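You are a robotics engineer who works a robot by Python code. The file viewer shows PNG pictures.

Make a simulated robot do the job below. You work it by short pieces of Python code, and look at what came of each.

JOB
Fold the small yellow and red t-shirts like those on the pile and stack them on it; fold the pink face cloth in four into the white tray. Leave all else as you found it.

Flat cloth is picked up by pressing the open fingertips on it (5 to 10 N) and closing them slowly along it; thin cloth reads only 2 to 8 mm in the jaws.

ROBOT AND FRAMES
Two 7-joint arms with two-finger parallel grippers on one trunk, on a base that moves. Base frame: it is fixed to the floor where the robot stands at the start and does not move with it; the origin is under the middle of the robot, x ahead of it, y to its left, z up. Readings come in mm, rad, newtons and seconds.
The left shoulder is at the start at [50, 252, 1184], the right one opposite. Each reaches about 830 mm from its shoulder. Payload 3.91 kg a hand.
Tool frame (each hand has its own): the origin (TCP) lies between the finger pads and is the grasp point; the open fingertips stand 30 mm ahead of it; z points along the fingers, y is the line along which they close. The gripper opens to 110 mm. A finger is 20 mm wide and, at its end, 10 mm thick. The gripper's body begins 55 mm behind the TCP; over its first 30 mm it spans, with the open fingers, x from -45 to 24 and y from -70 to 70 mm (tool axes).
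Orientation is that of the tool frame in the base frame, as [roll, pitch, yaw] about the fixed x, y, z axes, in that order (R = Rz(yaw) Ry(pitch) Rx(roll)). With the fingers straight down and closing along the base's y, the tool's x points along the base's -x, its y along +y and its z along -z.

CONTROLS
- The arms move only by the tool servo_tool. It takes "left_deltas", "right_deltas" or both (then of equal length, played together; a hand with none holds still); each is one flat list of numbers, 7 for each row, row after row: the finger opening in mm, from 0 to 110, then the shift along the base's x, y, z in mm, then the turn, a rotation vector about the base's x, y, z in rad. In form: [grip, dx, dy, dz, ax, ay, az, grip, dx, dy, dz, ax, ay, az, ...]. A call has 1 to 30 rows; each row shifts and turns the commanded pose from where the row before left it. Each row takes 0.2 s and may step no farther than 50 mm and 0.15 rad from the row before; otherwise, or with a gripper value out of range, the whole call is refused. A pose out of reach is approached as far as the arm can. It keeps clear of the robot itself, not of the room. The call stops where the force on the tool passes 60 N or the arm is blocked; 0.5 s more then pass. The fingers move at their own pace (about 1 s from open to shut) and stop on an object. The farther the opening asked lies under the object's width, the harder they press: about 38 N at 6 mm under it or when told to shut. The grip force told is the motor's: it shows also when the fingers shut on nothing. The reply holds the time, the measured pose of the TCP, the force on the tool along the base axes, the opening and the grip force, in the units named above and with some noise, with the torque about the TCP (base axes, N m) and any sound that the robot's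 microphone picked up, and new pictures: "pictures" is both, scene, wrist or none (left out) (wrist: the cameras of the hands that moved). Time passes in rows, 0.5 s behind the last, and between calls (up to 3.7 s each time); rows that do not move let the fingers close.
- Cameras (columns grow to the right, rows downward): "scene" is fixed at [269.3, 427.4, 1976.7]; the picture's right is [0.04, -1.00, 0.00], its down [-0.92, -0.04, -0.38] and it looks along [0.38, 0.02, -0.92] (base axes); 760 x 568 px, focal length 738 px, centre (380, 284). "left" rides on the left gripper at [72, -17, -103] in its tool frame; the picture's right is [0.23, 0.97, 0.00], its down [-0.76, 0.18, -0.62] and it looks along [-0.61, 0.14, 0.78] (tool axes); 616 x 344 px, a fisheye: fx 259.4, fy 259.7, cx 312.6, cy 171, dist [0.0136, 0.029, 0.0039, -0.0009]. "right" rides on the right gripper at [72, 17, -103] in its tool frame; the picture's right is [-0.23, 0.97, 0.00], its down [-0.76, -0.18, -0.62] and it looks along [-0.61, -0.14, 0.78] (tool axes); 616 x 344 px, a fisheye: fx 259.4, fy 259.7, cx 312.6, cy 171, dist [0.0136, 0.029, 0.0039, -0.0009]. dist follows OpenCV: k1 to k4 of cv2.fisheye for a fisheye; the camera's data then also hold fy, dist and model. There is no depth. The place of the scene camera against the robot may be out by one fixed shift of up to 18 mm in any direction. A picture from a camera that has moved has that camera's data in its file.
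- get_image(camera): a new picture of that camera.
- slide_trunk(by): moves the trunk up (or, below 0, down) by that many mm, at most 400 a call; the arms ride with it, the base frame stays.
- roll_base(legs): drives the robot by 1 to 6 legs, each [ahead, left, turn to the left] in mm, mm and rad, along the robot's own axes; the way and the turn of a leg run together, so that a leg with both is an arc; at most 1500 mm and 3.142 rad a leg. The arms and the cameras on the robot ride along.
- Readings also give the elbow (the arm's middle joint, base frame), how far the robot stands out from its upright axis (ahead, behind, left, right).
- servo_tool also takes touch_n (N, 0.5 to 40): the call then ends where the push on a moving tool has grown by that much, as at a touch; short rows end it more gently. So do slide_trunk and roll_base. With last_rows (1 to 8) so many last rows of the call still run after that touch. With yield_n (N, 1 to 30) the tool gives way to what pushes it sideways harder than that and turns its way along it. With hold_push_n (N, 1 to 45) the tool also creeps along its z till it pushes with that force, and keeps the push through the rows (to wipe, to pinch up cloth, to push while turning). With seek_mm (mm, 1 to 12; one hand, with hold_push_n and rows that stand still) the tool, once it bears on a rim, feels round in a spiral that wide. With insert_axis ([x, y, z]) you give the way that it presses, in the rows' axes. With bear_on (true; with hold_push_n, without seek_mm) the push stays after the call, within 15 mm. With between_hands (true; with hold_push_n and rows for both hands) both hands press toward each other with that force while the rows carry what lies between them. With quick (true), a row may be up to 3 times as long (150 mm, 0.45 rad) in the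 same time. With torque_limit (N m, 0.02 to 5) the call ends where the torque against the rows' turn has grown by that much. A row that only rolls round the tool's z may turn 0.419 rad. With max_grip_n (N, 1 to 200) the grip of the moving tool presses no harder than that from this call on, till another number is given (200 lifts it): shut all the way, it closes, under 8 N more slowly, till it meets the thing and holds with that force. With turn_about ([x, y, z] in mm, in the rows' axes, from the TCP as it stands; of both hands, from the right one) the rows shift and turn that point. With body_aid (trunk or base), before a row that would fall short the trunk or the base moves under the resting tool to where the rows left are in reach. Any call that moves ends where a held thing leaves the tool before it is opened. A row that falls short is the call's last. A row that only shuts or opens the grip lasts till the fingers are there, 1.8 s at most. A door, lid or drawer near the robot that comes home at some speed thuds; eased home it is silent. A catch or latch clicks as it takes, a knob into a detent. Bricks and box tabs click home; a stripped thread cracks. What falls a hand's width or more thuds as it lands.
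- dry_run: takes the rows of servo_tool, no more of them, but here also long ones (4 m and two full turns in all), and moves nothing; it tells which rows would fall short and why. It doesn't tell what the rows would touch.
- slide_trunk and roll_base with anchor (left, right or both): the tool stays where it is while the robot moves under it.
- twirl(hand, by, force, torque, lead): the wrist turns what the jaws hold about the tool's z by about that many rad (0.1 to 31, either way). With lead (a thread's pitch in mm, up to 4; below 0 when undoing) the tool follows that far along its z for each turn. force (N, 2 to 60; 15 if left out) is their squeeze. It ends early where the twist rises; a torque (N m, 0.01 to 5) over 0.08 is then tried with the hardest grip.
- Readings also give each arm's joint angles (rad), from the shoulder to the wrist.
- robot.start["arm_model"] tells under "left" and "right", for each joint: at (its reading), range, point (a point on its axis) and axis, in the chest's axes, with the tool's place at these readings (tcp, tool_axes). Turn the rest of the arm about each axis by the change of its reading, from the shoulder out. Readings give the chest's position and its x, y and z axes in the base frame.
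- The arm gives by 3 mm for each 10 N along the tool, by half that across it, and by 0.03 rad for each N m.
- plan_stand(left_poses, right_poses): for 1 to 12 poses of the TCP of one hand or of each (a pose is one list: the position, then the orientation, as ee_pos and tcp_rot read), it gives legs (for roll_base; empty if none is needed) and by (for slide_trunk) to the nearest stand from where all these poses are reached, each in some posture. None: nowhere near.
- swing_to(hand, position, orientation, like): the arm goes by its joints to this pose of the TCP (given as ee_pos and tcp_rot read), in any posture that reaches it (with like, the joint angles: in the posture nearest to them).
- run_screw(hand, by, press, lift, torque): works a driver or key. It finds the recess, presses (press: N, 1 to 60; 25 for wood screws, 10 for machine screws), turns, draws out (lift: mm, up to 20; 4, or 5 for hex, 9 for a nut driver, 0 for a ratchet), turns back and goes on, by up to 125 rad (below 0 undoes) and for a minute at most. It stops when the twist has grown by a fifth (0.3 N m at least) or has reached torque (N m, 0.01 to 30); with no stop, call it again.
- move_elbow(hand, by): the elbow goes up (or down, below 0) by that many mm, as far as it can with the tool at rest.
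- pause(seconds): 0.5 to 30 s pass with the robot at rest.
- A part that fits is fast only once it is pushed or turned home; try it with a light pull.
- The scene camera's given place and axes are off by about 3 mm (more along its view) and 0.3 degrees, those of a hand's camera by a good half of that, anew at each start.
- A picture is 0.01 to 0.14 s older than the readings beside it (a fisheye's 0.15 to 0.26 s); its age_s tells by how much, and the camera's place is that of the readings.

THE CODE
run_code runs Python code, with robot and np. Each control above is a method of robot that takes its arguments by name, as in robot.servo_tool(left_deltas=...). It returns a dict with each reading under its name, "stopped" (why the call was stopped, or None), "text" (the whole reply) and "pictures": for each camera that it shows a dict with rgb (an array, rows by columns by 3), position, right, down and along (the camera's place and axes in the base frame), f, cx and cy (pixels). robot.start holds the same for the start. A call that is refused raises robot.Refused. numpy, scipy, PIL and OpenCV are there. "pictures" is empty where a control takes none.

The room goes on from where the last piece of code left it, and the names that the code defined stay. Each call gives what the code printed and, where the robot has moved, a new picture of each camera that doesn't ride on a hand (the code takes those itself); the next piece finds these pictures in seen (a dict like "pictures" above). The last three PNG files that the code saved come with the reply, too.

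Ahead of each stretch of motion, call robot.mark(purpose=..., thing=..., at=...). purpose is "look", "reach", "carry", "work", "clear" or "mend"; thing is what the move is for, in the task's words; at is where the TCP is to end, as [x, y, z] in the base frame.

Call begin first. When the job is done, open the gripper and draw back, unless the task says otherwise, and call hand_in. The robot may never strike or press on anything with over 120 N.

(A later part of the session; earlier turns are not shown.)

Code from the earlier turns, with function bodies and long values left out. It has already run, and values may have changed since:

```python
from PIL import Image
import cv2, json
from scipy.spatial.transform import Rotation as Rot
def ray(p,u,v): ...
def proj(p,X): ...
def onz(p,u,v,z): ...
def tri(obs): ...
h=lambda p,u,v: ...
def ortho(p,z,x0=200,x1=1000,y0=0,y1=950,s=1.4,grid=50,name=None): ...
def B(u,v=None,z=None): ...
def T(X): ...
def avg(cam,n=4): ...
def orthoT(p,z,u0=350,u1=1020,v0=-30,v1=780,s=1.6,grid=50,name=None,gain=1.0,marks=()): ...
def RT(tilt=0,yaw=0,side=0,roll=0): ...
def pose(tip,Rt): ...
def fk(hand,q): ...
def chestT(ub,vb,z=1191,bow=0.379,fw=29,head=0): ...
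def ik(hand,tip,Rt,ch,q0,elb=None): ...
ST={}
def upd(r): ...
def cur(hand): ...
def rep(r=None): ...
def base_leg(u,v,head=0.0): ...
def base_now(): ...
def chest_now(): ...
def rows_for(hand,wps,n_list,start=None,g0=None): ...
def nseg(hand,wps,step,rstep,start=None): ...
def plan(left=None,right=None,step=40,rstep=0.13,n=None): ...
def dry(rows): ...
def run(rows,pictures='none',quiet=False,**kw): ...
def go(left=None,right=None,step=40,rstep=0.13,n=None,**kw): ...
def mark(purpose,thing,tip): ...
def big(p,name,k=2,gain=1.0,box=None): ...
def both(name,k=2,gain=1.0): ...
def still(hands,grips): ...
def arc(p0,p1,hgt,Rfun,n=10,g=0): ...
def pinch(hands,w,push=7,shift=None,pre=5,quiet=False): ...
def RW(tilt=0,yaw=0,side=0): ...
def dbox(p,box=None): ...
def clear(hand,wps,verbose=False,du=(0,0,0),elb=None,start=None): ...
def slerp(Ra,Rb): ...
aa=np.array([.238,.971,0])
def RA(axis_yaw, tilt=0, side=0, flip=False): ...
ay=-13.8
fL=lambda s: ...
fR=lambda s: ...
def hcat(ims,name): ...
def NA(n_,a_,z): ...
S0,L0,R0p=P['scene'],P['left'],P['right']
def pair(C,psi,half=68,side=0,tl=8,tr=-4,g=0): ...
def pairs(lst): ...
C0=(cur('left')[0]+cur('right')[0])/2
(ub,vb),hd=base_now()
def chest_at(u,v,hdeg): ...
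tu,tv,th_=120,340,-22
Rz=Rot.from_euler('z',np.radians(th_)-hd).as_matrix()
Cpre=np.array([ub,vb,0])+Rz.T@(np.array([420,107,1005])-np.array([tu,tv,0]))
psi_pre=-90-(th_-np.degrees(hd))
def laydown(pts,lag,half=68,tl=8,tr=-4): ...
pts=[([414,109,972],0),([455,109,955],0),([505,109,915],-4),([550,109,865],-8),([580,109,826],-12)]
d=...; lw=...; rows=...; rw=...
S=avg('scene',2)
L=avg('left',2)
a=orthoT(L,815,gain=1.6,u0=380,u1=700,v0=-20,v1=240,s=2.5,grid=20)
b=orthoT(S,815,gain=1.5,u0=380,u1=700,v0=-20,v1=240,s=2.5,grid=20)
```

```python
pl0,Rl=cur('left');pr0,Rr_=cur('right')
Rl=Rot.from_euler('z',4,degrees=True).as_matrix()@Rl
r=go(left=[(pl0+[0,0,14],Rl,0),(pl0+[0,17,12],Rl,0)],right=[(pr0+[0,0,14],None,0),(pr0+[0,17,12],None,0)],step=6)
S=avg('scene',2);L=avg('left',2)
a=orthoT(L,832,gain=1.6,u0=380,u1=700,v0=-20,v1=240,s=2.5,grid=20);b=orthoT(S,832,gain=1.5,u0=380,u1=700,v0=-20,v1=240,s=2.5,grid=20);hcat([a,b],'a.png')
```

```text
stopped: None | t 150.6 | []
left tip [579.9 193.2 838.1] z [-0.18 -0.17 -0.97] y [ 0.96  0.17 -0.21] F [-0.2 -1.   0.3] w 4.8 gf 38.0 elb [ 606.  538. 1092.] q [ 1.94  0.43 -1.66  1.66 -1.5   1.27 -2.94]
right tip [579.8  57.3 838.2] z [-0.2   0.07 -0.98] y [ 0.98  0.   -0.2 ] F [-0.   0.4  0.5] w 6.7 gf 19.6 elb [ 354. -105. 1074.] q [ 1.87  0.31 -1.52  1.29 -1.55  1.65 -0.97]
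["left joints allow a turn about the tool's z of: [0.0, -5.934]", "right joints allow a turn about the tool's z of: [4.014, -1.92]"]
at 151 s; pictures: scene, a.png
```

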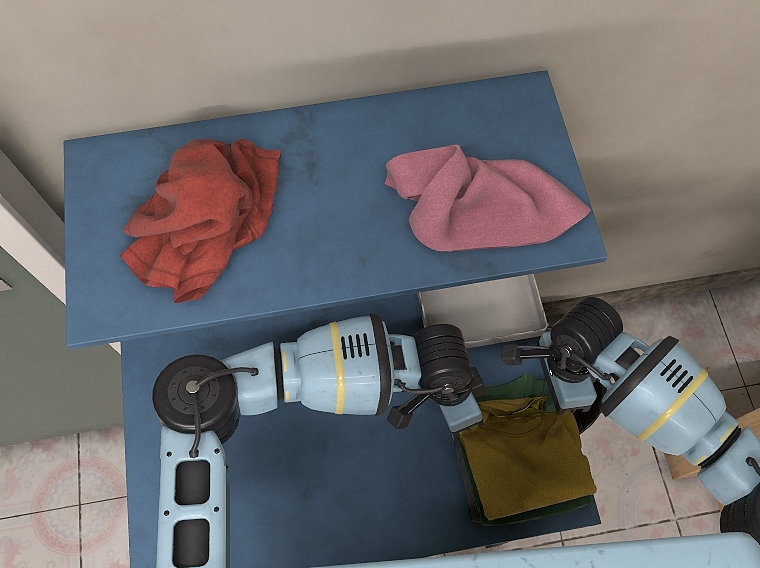

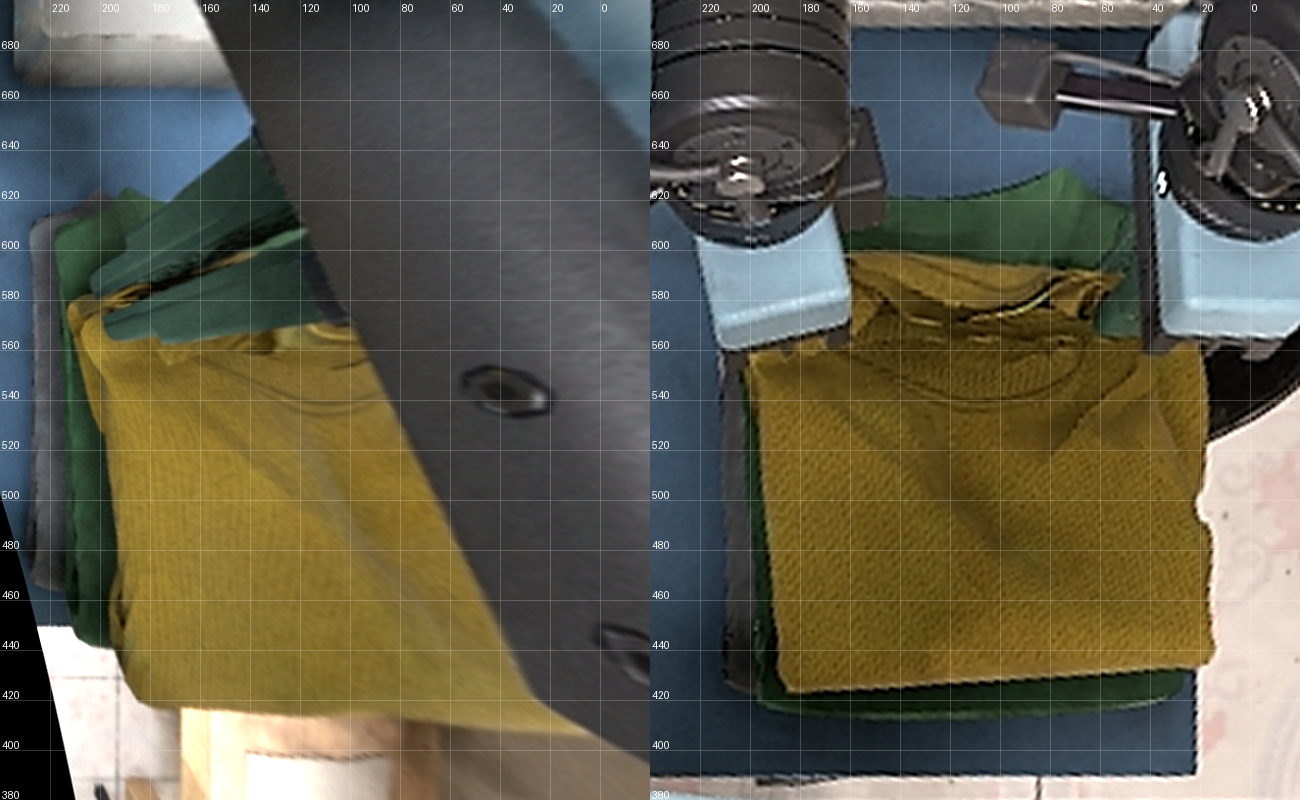

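```python
pts=[([582,125,840],-10),([612,125,845],3),([652,125,845],14),([640,125,900],18)]
lw,rw=laydown(pts,[10,10,10,10]); lw=[(p,R,28) for p,R,g in lw]; rw=[(p,R,28) for p,R,g in rw]
clear('left',lw);clear('right',rw)
rows=plan(lw,rw,step=20,n=[3,3,4,2]); d=dry(rows)
if 'every row' in d['text']:
    mark('clear','yellow t-shirt',[640,125,900])
    r=run(rows)
    S=avg('scene',2);L=avg('left',2);Rr=avg('right',2);both('w.png',gain=1.5)
    a=orthoT(L,836,gain=1.6,u0=380,u1=700,v0=-20,v1=240,s=2.5,grid=20);b=orthoT(S,832,gain=1.5,u0=380,u1=700,v0=-20,v1=240,s=2.5,grid=20);hcat([a,b],'a.png')
```

```text
left shelf clearance 35.0 ik err 0.0 body over table 127.0
right shelf clearance 31.0 ik err 0.0 body over table 128.0
dry(13 rows): every row is in reach
stopped: None | t 153.7 | []
left tip [640.3 193.1 900. ] z [ 0.33 -0.08 -0.94] y [0.94 0.16 0.31] F [0.2 0.4 0.4] w 27.8 gf 0.1 elb [ 605.  514. 1156.] q [ 2.15  0.36 -1.76  1.78 -1.86  1.41 -2.71]
right tip [639.   57.5 899.9] z [ 0.31  0.07 -0.95] y [0.95 0.   0.31] F [-0.5  0.4 -0.4] w 27.8 gf 0.0 elb [ 326. -143. 1095.] q [ 1.93  0.46 -1.46  1.59 -1.84  1.35 -0.83]
["left joints allow a turn about the tool's z of: [0.349, -6.109]", "right joints allow a turn about the tool's z of: [4.363, -2.094]"]
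at 154 s; pictures: scene, w.png, a.png
```

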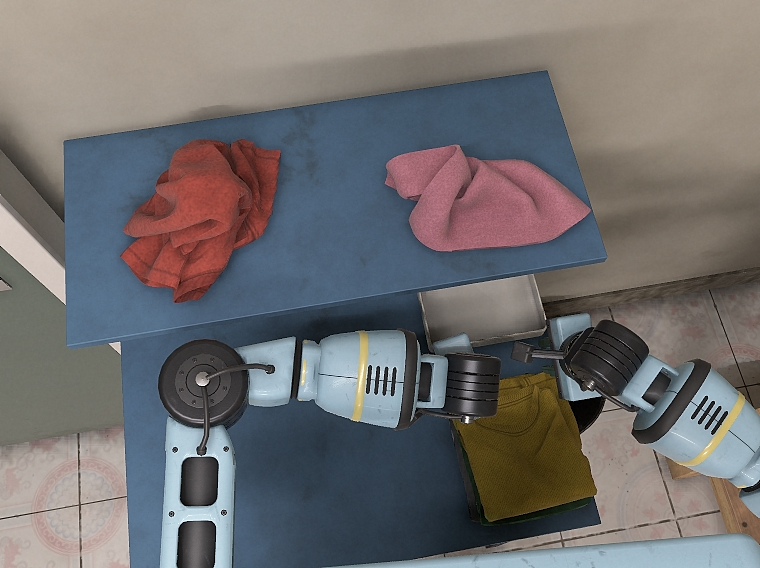

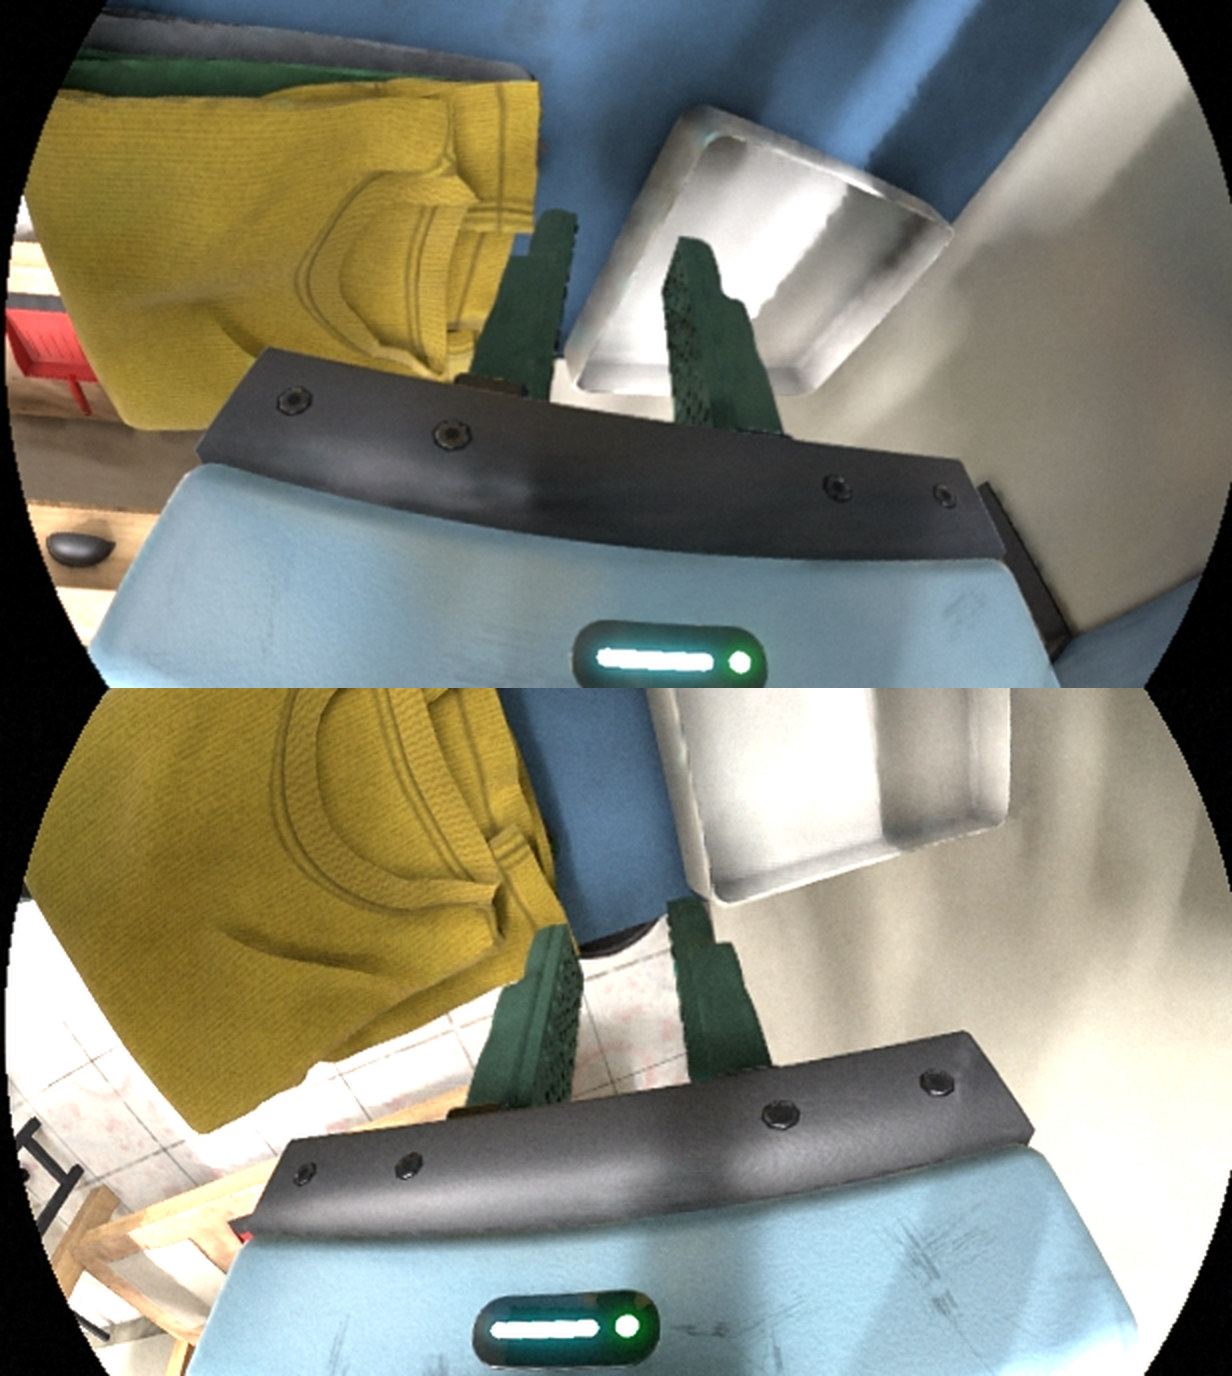

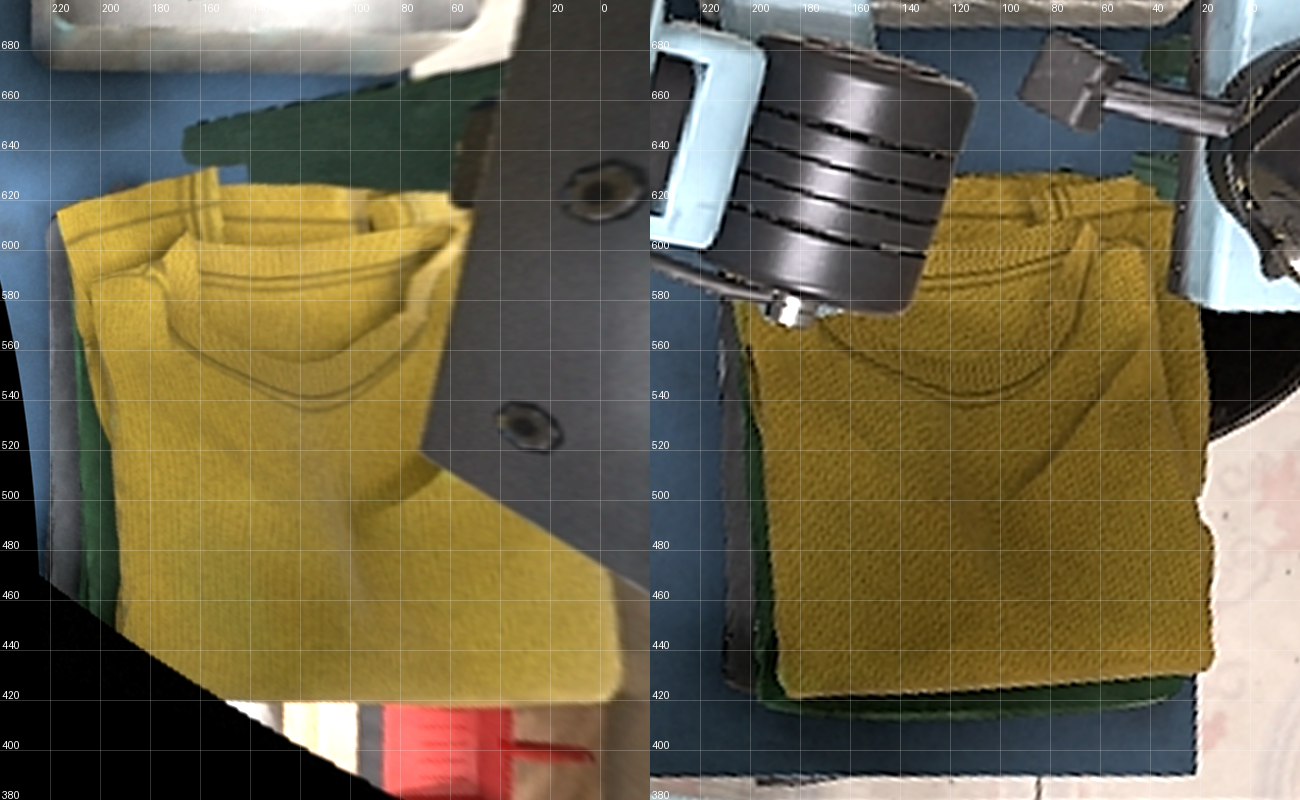

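```python
S=avg('scene',10)
orthoT(S,1120,gain=1.6,u0=700,u1=990,v0=400,v1=670,s=4.2,name='a.png',grid=20)
big(S,'b.png',k=6,gain=1.6,box=(110,125,295,315))
orthoT(S,1120,gain=1.3,u0=700,u1=960,v0=-10,v1=300,s=3.5,name='c.png',grid=20)
```

```text
at 154 s; pictures: a.png, b.png, c.png
```

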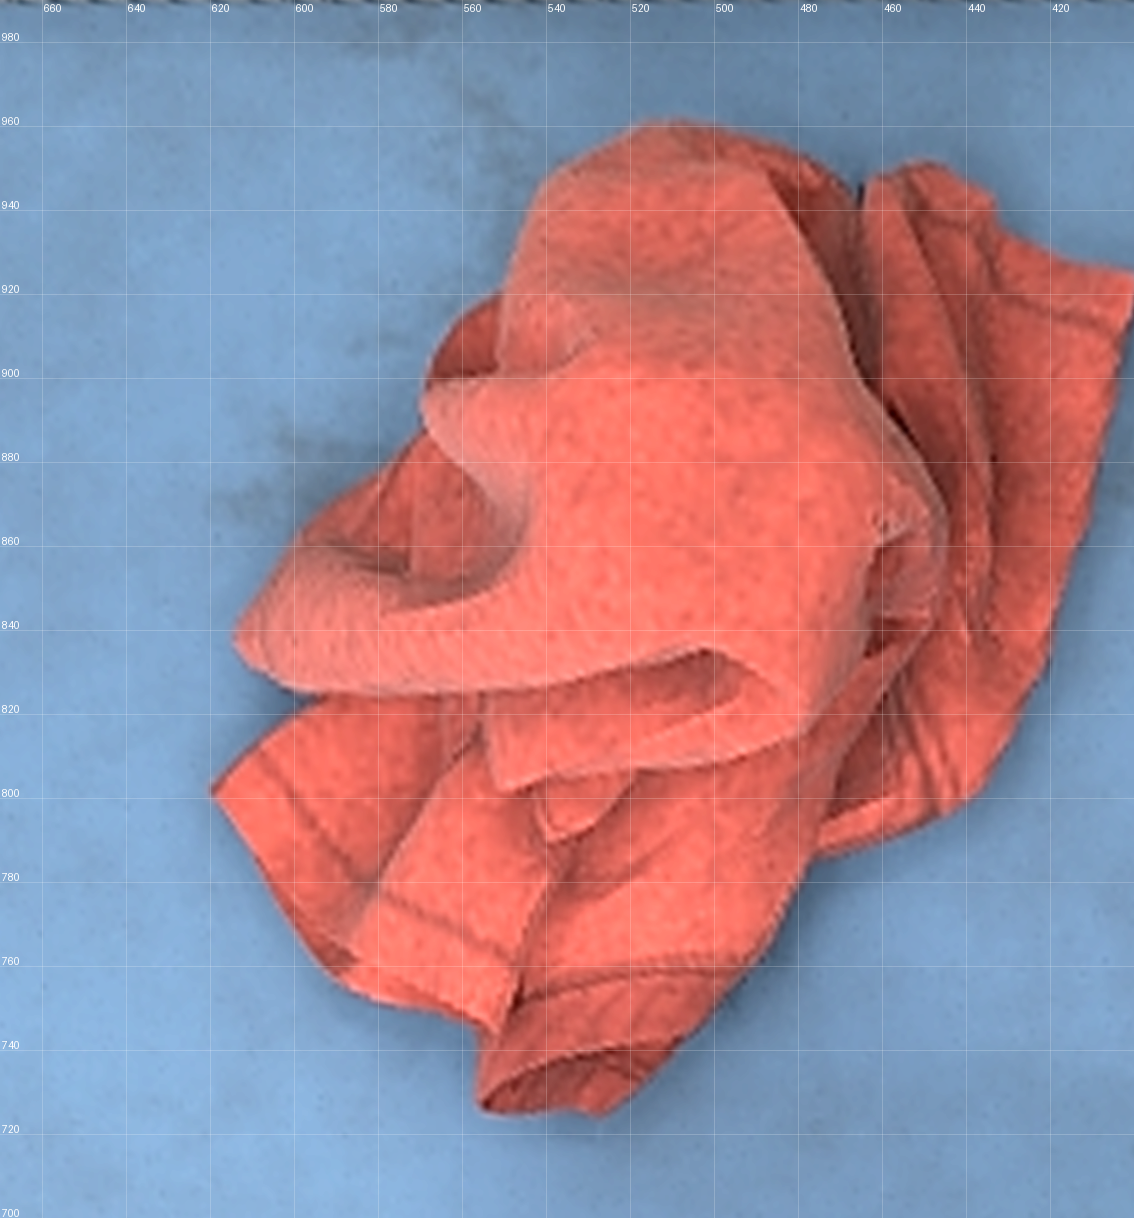

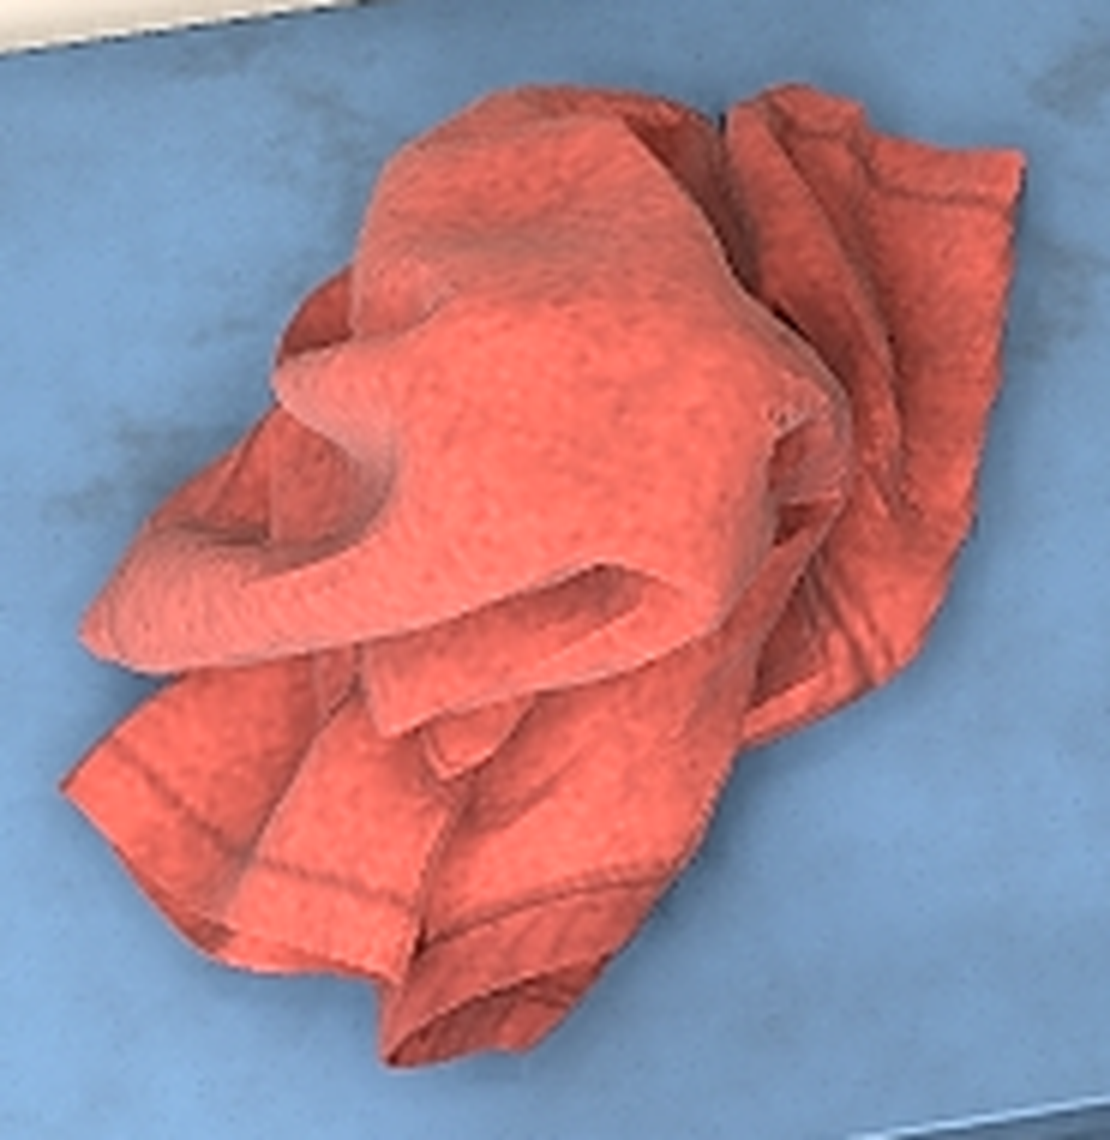

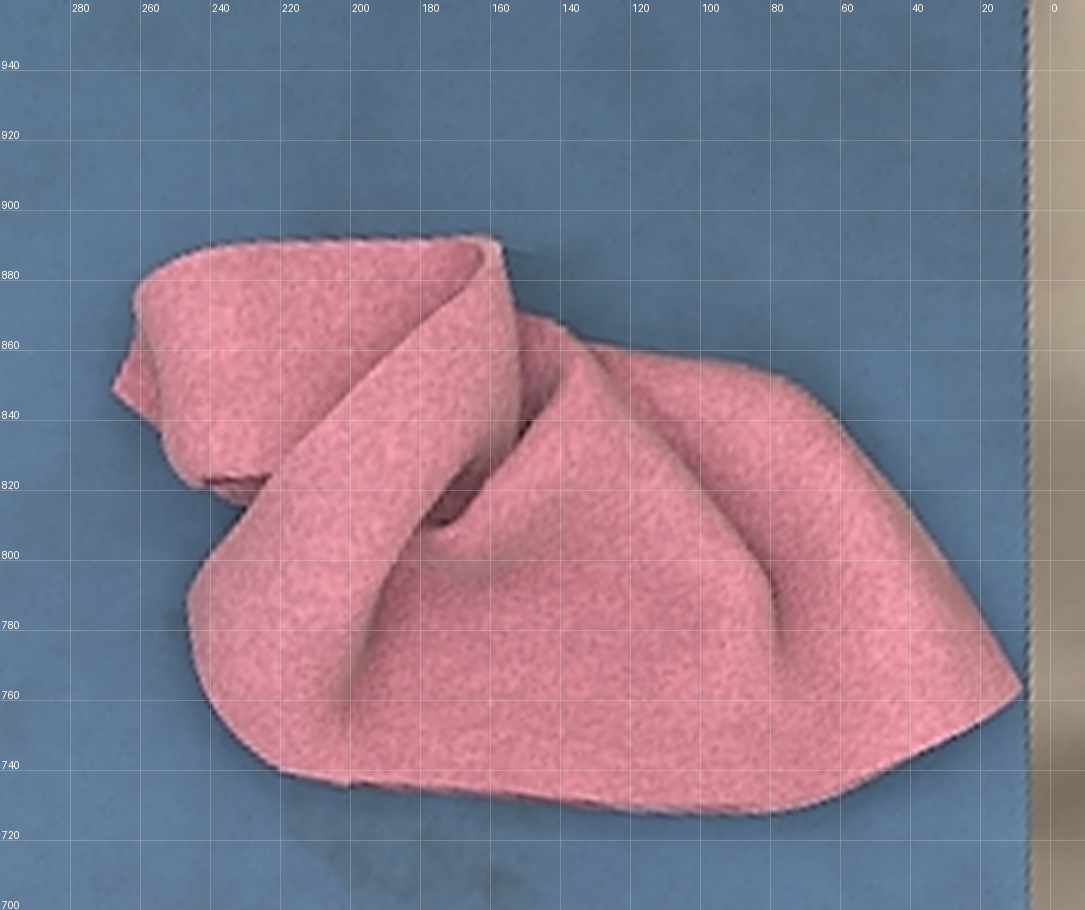

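```python
def rel(ahead,left,z,pose_=None):
    (u_,v_),h_=pose_ or base_now(); return np.array([u_+ahead*np.cos(h_)-left*np.sin(h_),v_+ahead*np.sin(h_)+left*np.cos(h_),z])
hdeg=np.degrees(base_now()[1])
lw=[([600,235,960],RT(18,-60),40),(rel(470,85,1095),RT(28,hdeg),40)]
rw=[([560,30,950],RT(10,-60),40),(rel(390,-270,960),RT(10,hdeg),60)]
clear('left',lw);clear('right',rw)
rows=plan(lw,rw,step=42); d=dry(rows)
if 'every row' in d['text']:
    mark('reach','red t-shirt',[800,612,1150])
    r=run(rows)
    r=upd(robot.roll_base(legs=[base_leg(110,530,0)])); 
    r=upd(robot.slide_trunk(by=90)); rep(r); print(base_now(),chest_now(),ST['trunk travel left (down, up)'])
```

```text
left shelf clearance 34.0 ik err 0.0 body over table 201.0
right shelf clearance 44.0 ik err 0.0 body over table 204.0
dry(11 rows): every row is in reach
stopped: None | t 157.0 | []
left tip [ 583.1  245.6 1095.4] z [ 0.43 -0.18 -0.88] y [ 0.38  0.93 -0.  ] F [-0.2  0.2  0.2] w 39.6 gf 0.1 elb [ 582.  576. 1254.] q [ 2.47  0.52 -1.49  2.08 -1.6   1.64 -1.59]
right tip [377.3 -53.4 959.9] z [ 0.16 -0.07 -0.99] y [ 0.38  0.92 -0.  ] F [-0.3  0.5 -0.2] w 59.6 gf 0.0 elb [ 117. -248. 1143.] q [ 2.12  1.17 -1.47  2.4  -1.59  1.61 -1.92]
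["left joints allow a turn about the tool's z of: [1.396, -4.538]", "right joints allow a turn about the tool's z of: [4.887, -1.047]"]
stopped: None | t 161.2 | []
left tip [ 578.9  615.3 1183.3] z [ 0.47 -0.   -0.88] y [-0.  1. -0.] F [-0.3  0.2  0.4] w 39.6 gf 0.0 elb [ 438.  912. 1303.] q [ 2.05  0.49 -1.35  1.98 -1.75  1.75 -1.7 ]
right tip [ 500.7  260.6 1047.9] z [ 0.17  0.   -0.99] y [0.   1.   0.01] F [-0.7  0.2  0.4] w 59.6 gf 0.2 elb [ 321.    0. 1178.] q [ 1.47  1.05 -1.03  2.27 -1.72  1.78 -2.01]
(array([111.1, 531.8]), np.float64(-0.0)) (array([ 121.67,  528.71, 1234.2 ]), array([[ 0.97, -0.  ,  0.25],
       [ 0.  ,  1.  ,  0.  ],
       [-0.25,  0.  ,  0.97]])) [-482.0, 32.0]
at 161 s; pictures: scene
```

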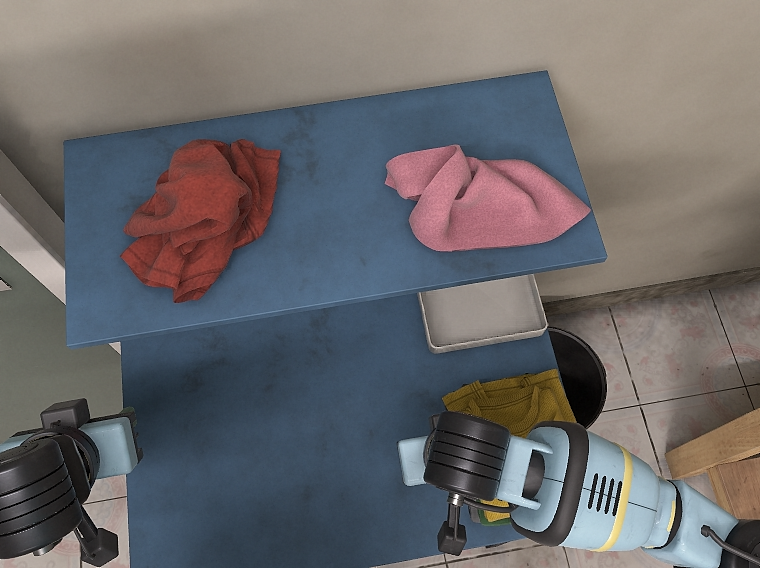

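```python
LA=avg('left',3)
r=go(left=[([745,612,1175],RT(28,0),44)])
LB=avg('left',3);S=avg('scene',3)
L,Rr=LA,LB;both('w.png',gain=1.3)
orthoT(LB,1116,gain=1.5,u0=690,u1=900,v0=460,v1=700,s=4,name='a.png',grid=20)
```

```text
stopped: None | t 162.7 | []
left tip [ 744.6  611.6 1176.4] z [ 0.47 -0.   -0.88] y [ 0.  1. -0.] F [-0.6  0.3 -0.4] w 43.7 gf 0.0 elb [ 461.  850. 1292.] q [ 2.01  0.3  -1.41  1.29 -1.87  1.55 -2.17]
right tip [ 500.5  260.3 1049.5] z [ 0.17  0.   -0.99] y [0.   1.   0.01] F [-0.1  0.2 -0.2] w 59.6 gf 0.0 elb [ 321.    0. 1179.] q [ 1.47  1.06 -1.03  2.27 -1.71  1.78 -2.01]
["left joints allow a turn about the tool's z of: [0.873, -5.585]"]
at 163 s; pictures: scene, w.png, a.png
```

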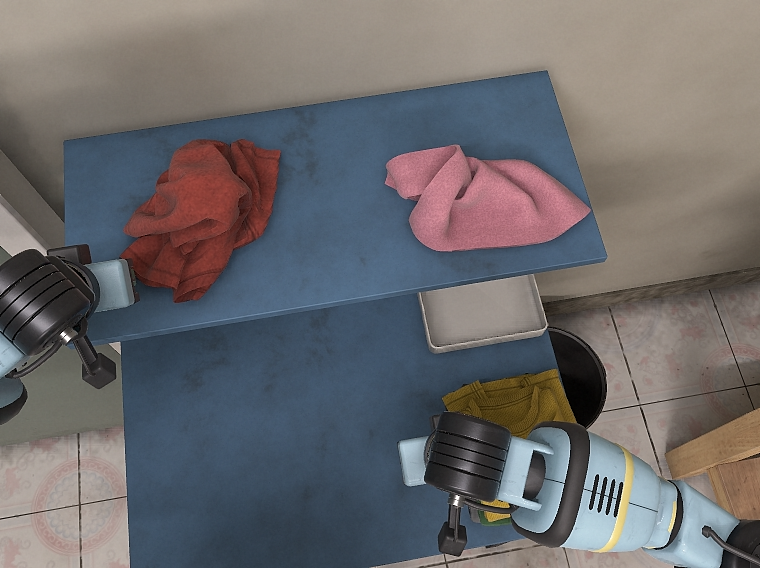

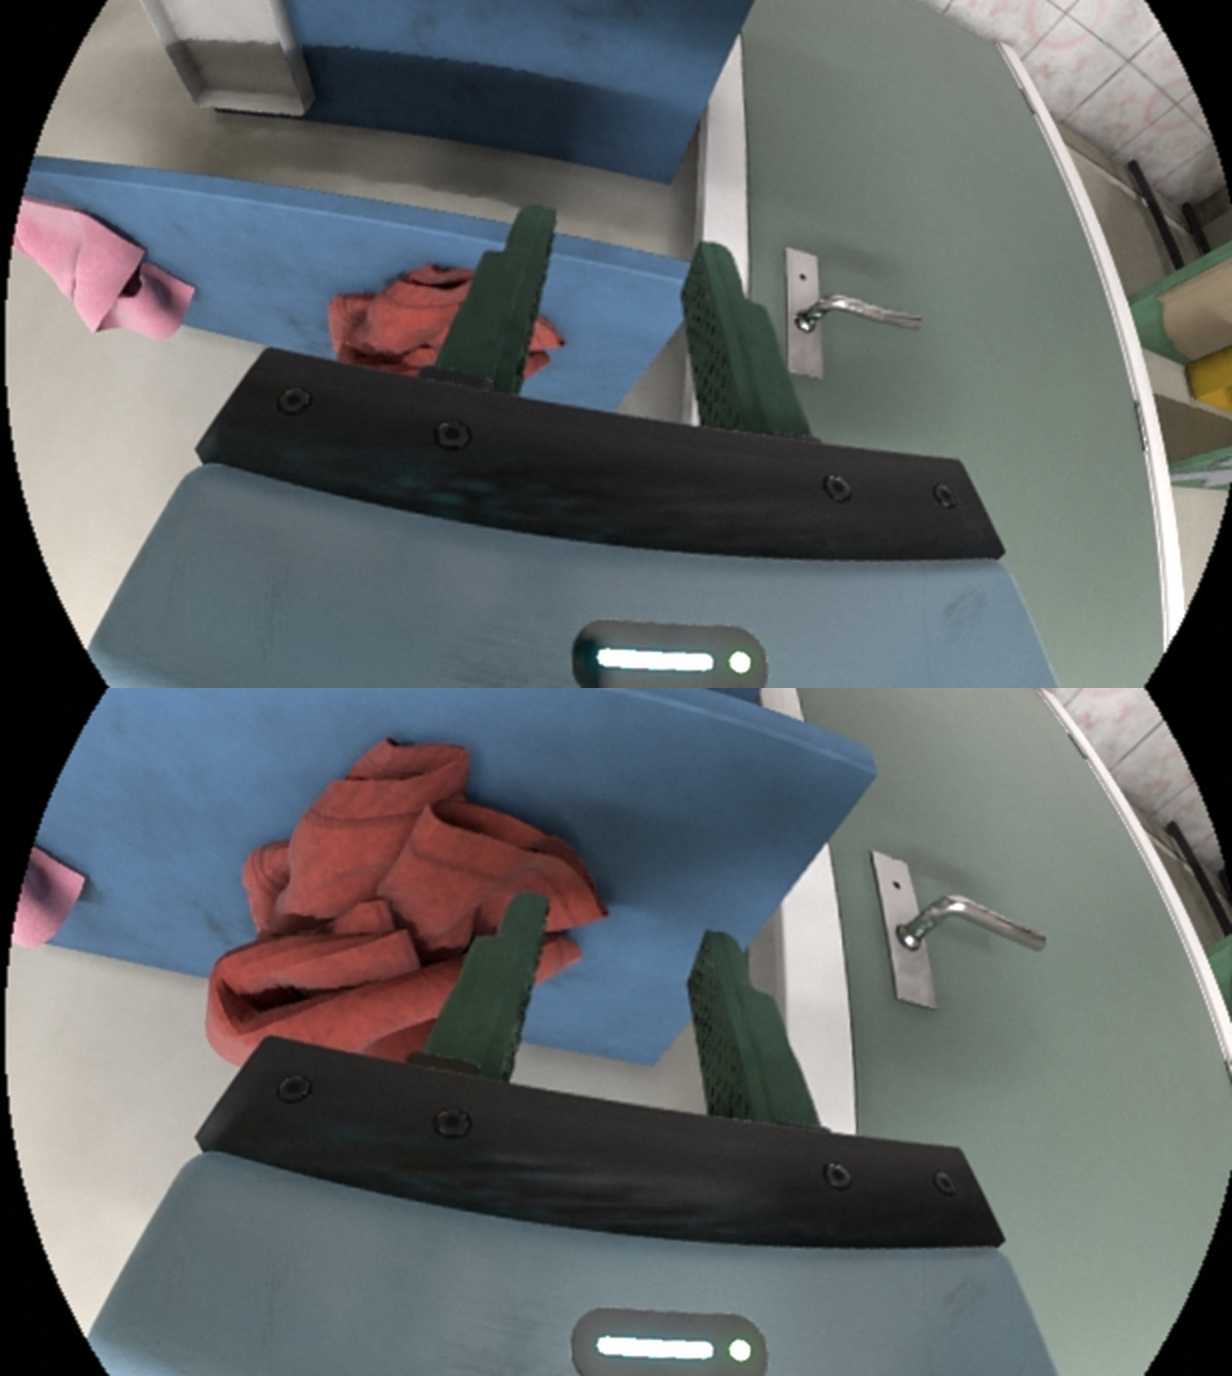

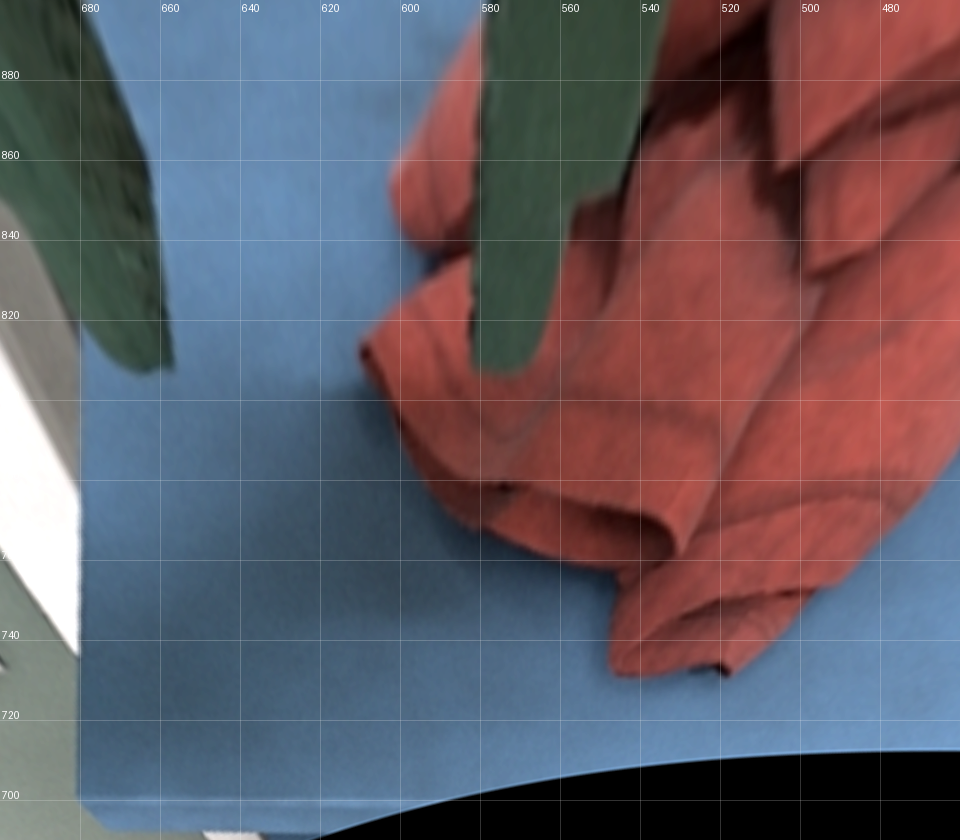

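```python
LB=avg('left',8);S=avg('scene',8)
def zoom(p,box,k,name=None,rot=False,lo=None,hi=None):
    a=p['rgb'][box[1]:box[3],box[0]:box[2]].astype(float)
    g=a[...,0]; lo=np.percentile(g,2) if lo is None else lo; hi=np.percentile(g,99.5) if hi is None else hi
    b=np.clip((a-lo*0.6)/(hi-lo*0.6),0,1)*255
    I=Image.fromarray(b.astype(np.uint8)).resize((int(a.shape[1]*k),int(a.shape[0]*k)),Image.BICUBIC)
    if rot: I=I.rotate(180)
    if name: I.save(name)
    return I
def clahe(p,box,k,name=None,rot=False):
    g=p['rgb'][box[1]:box[3],box[0]:box[2],0]
    g=cv2.resize(g,None,fx=k,fy=k,interpolation=cv2.INTER_CUBIC)
    g=cv2.createCLAHE(4.0,(6,6)).apply(g); I=Image.fromarray(g).convert('RGB')
    if rot: I=I.rotate(180)
    if name: I.save(name)
    return I
clahe(LB,(95,15,320,195),6,'a.png',rot=True)
clahe(S,(115,125,295,310),6,'b.png')
```

```text
at 163 s; pictures: a.png, b.png
```

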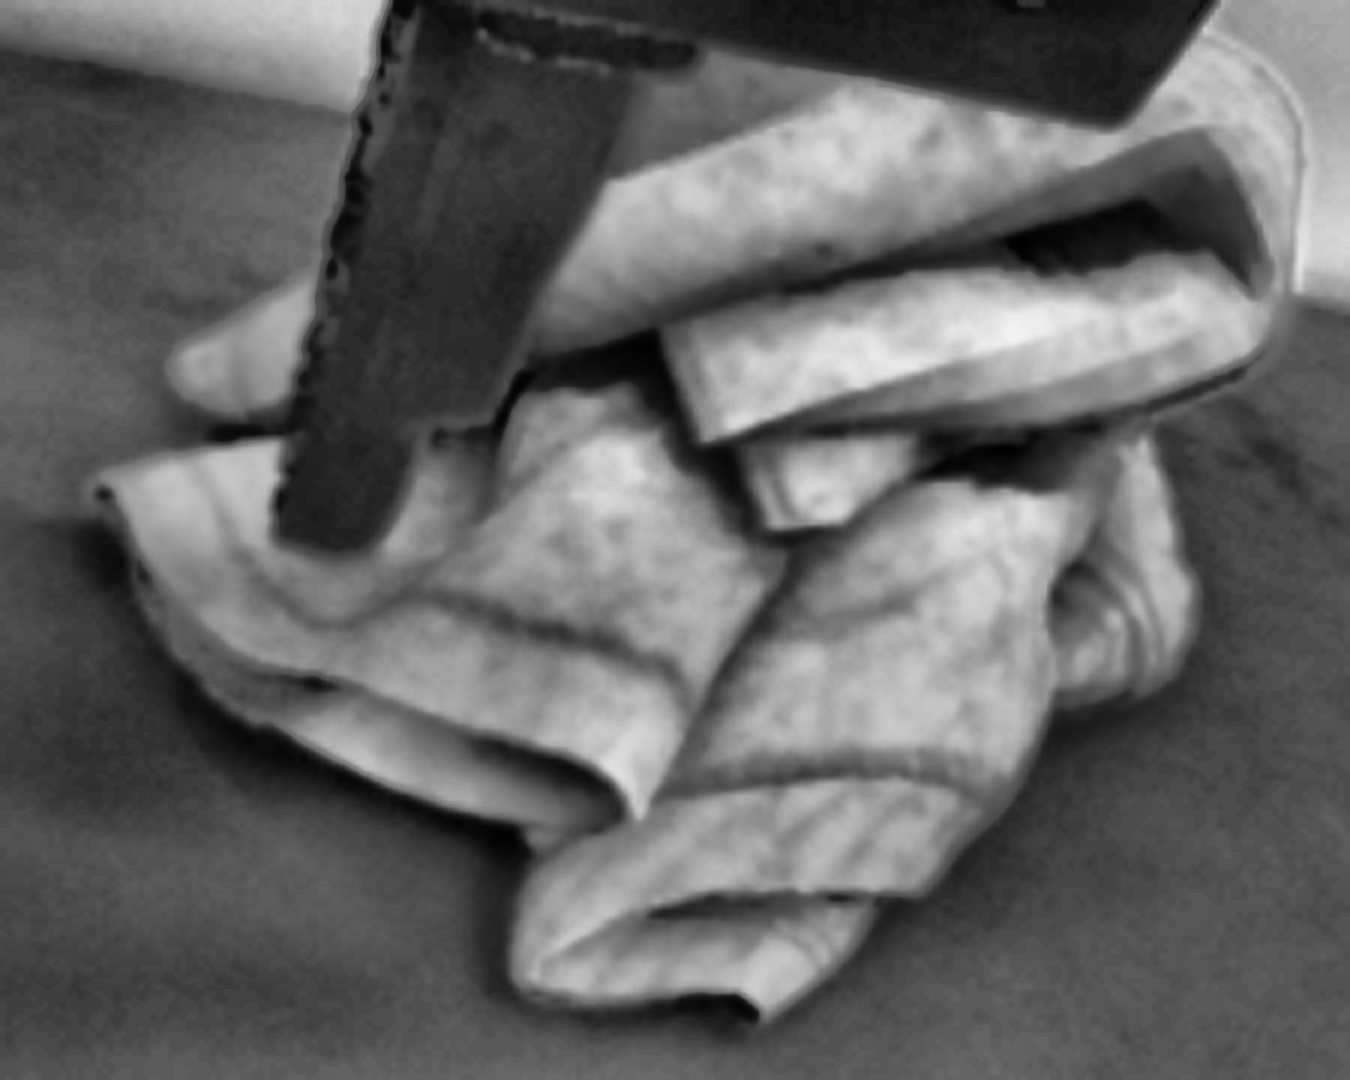

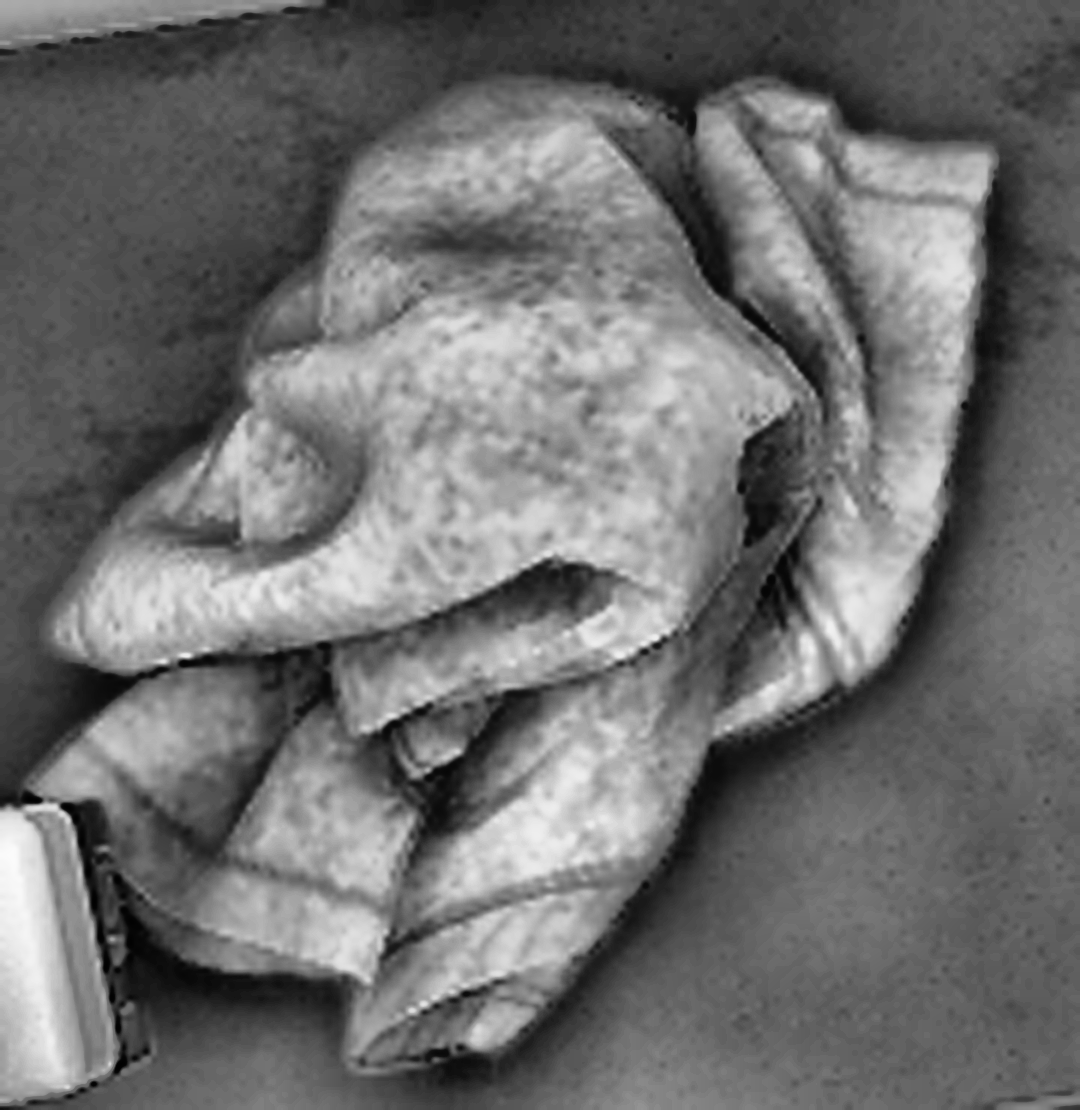

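```python
print(T(tri([h(LB,606,912-688),h(LA,563,344)])[0]),T(tri([h(LB,606,912-688),(S0,122,256.5)])[0]),T(tri([h(LB,388,742-688),(S0,188,301)])[0]))
r=go(left=[([785,606,1146],RT(28,0),44)])
LC=avg('left',8)
big(LC,'w.png',gain=1.3)
clahe(LC,(60,0,330,180),5,'a.png',rot=True)
```

```text
[ 812.45  608.64 1114.6 ] [ 793.3   610.49 1130.6 ] [ 713.08  532.5  1142.9 ]
stopped: None | t 163.6 | []
left tip [ 785.2  606.3 1145.7] z [ 0.47  0.   -0.88] y [-0.  1. -0.] F [-0.   0.3  0.4] w 43.7 gf 0.1 elb [ 469.  822. 1277.] q [ 1.96  0.21 -1.44  1.09 -1.91  1.45 -2.26]
right tip [ 500.4  260.3 1049.8] z [ 0.17  0.   -0.99] y [0.   1.   0.01] F [-0.   0.4  0. ] w 59.6 gf 0.0 elb [ 321.    0. 1179.] q [ 1.47  1.06 -1.03  2.27 -1.71  1.78 -2.01]
["left joints allow a turn about the tool's z of: [0.698, -5.585]"]
at 164 s; pictures: scene, w.png, a.png
```

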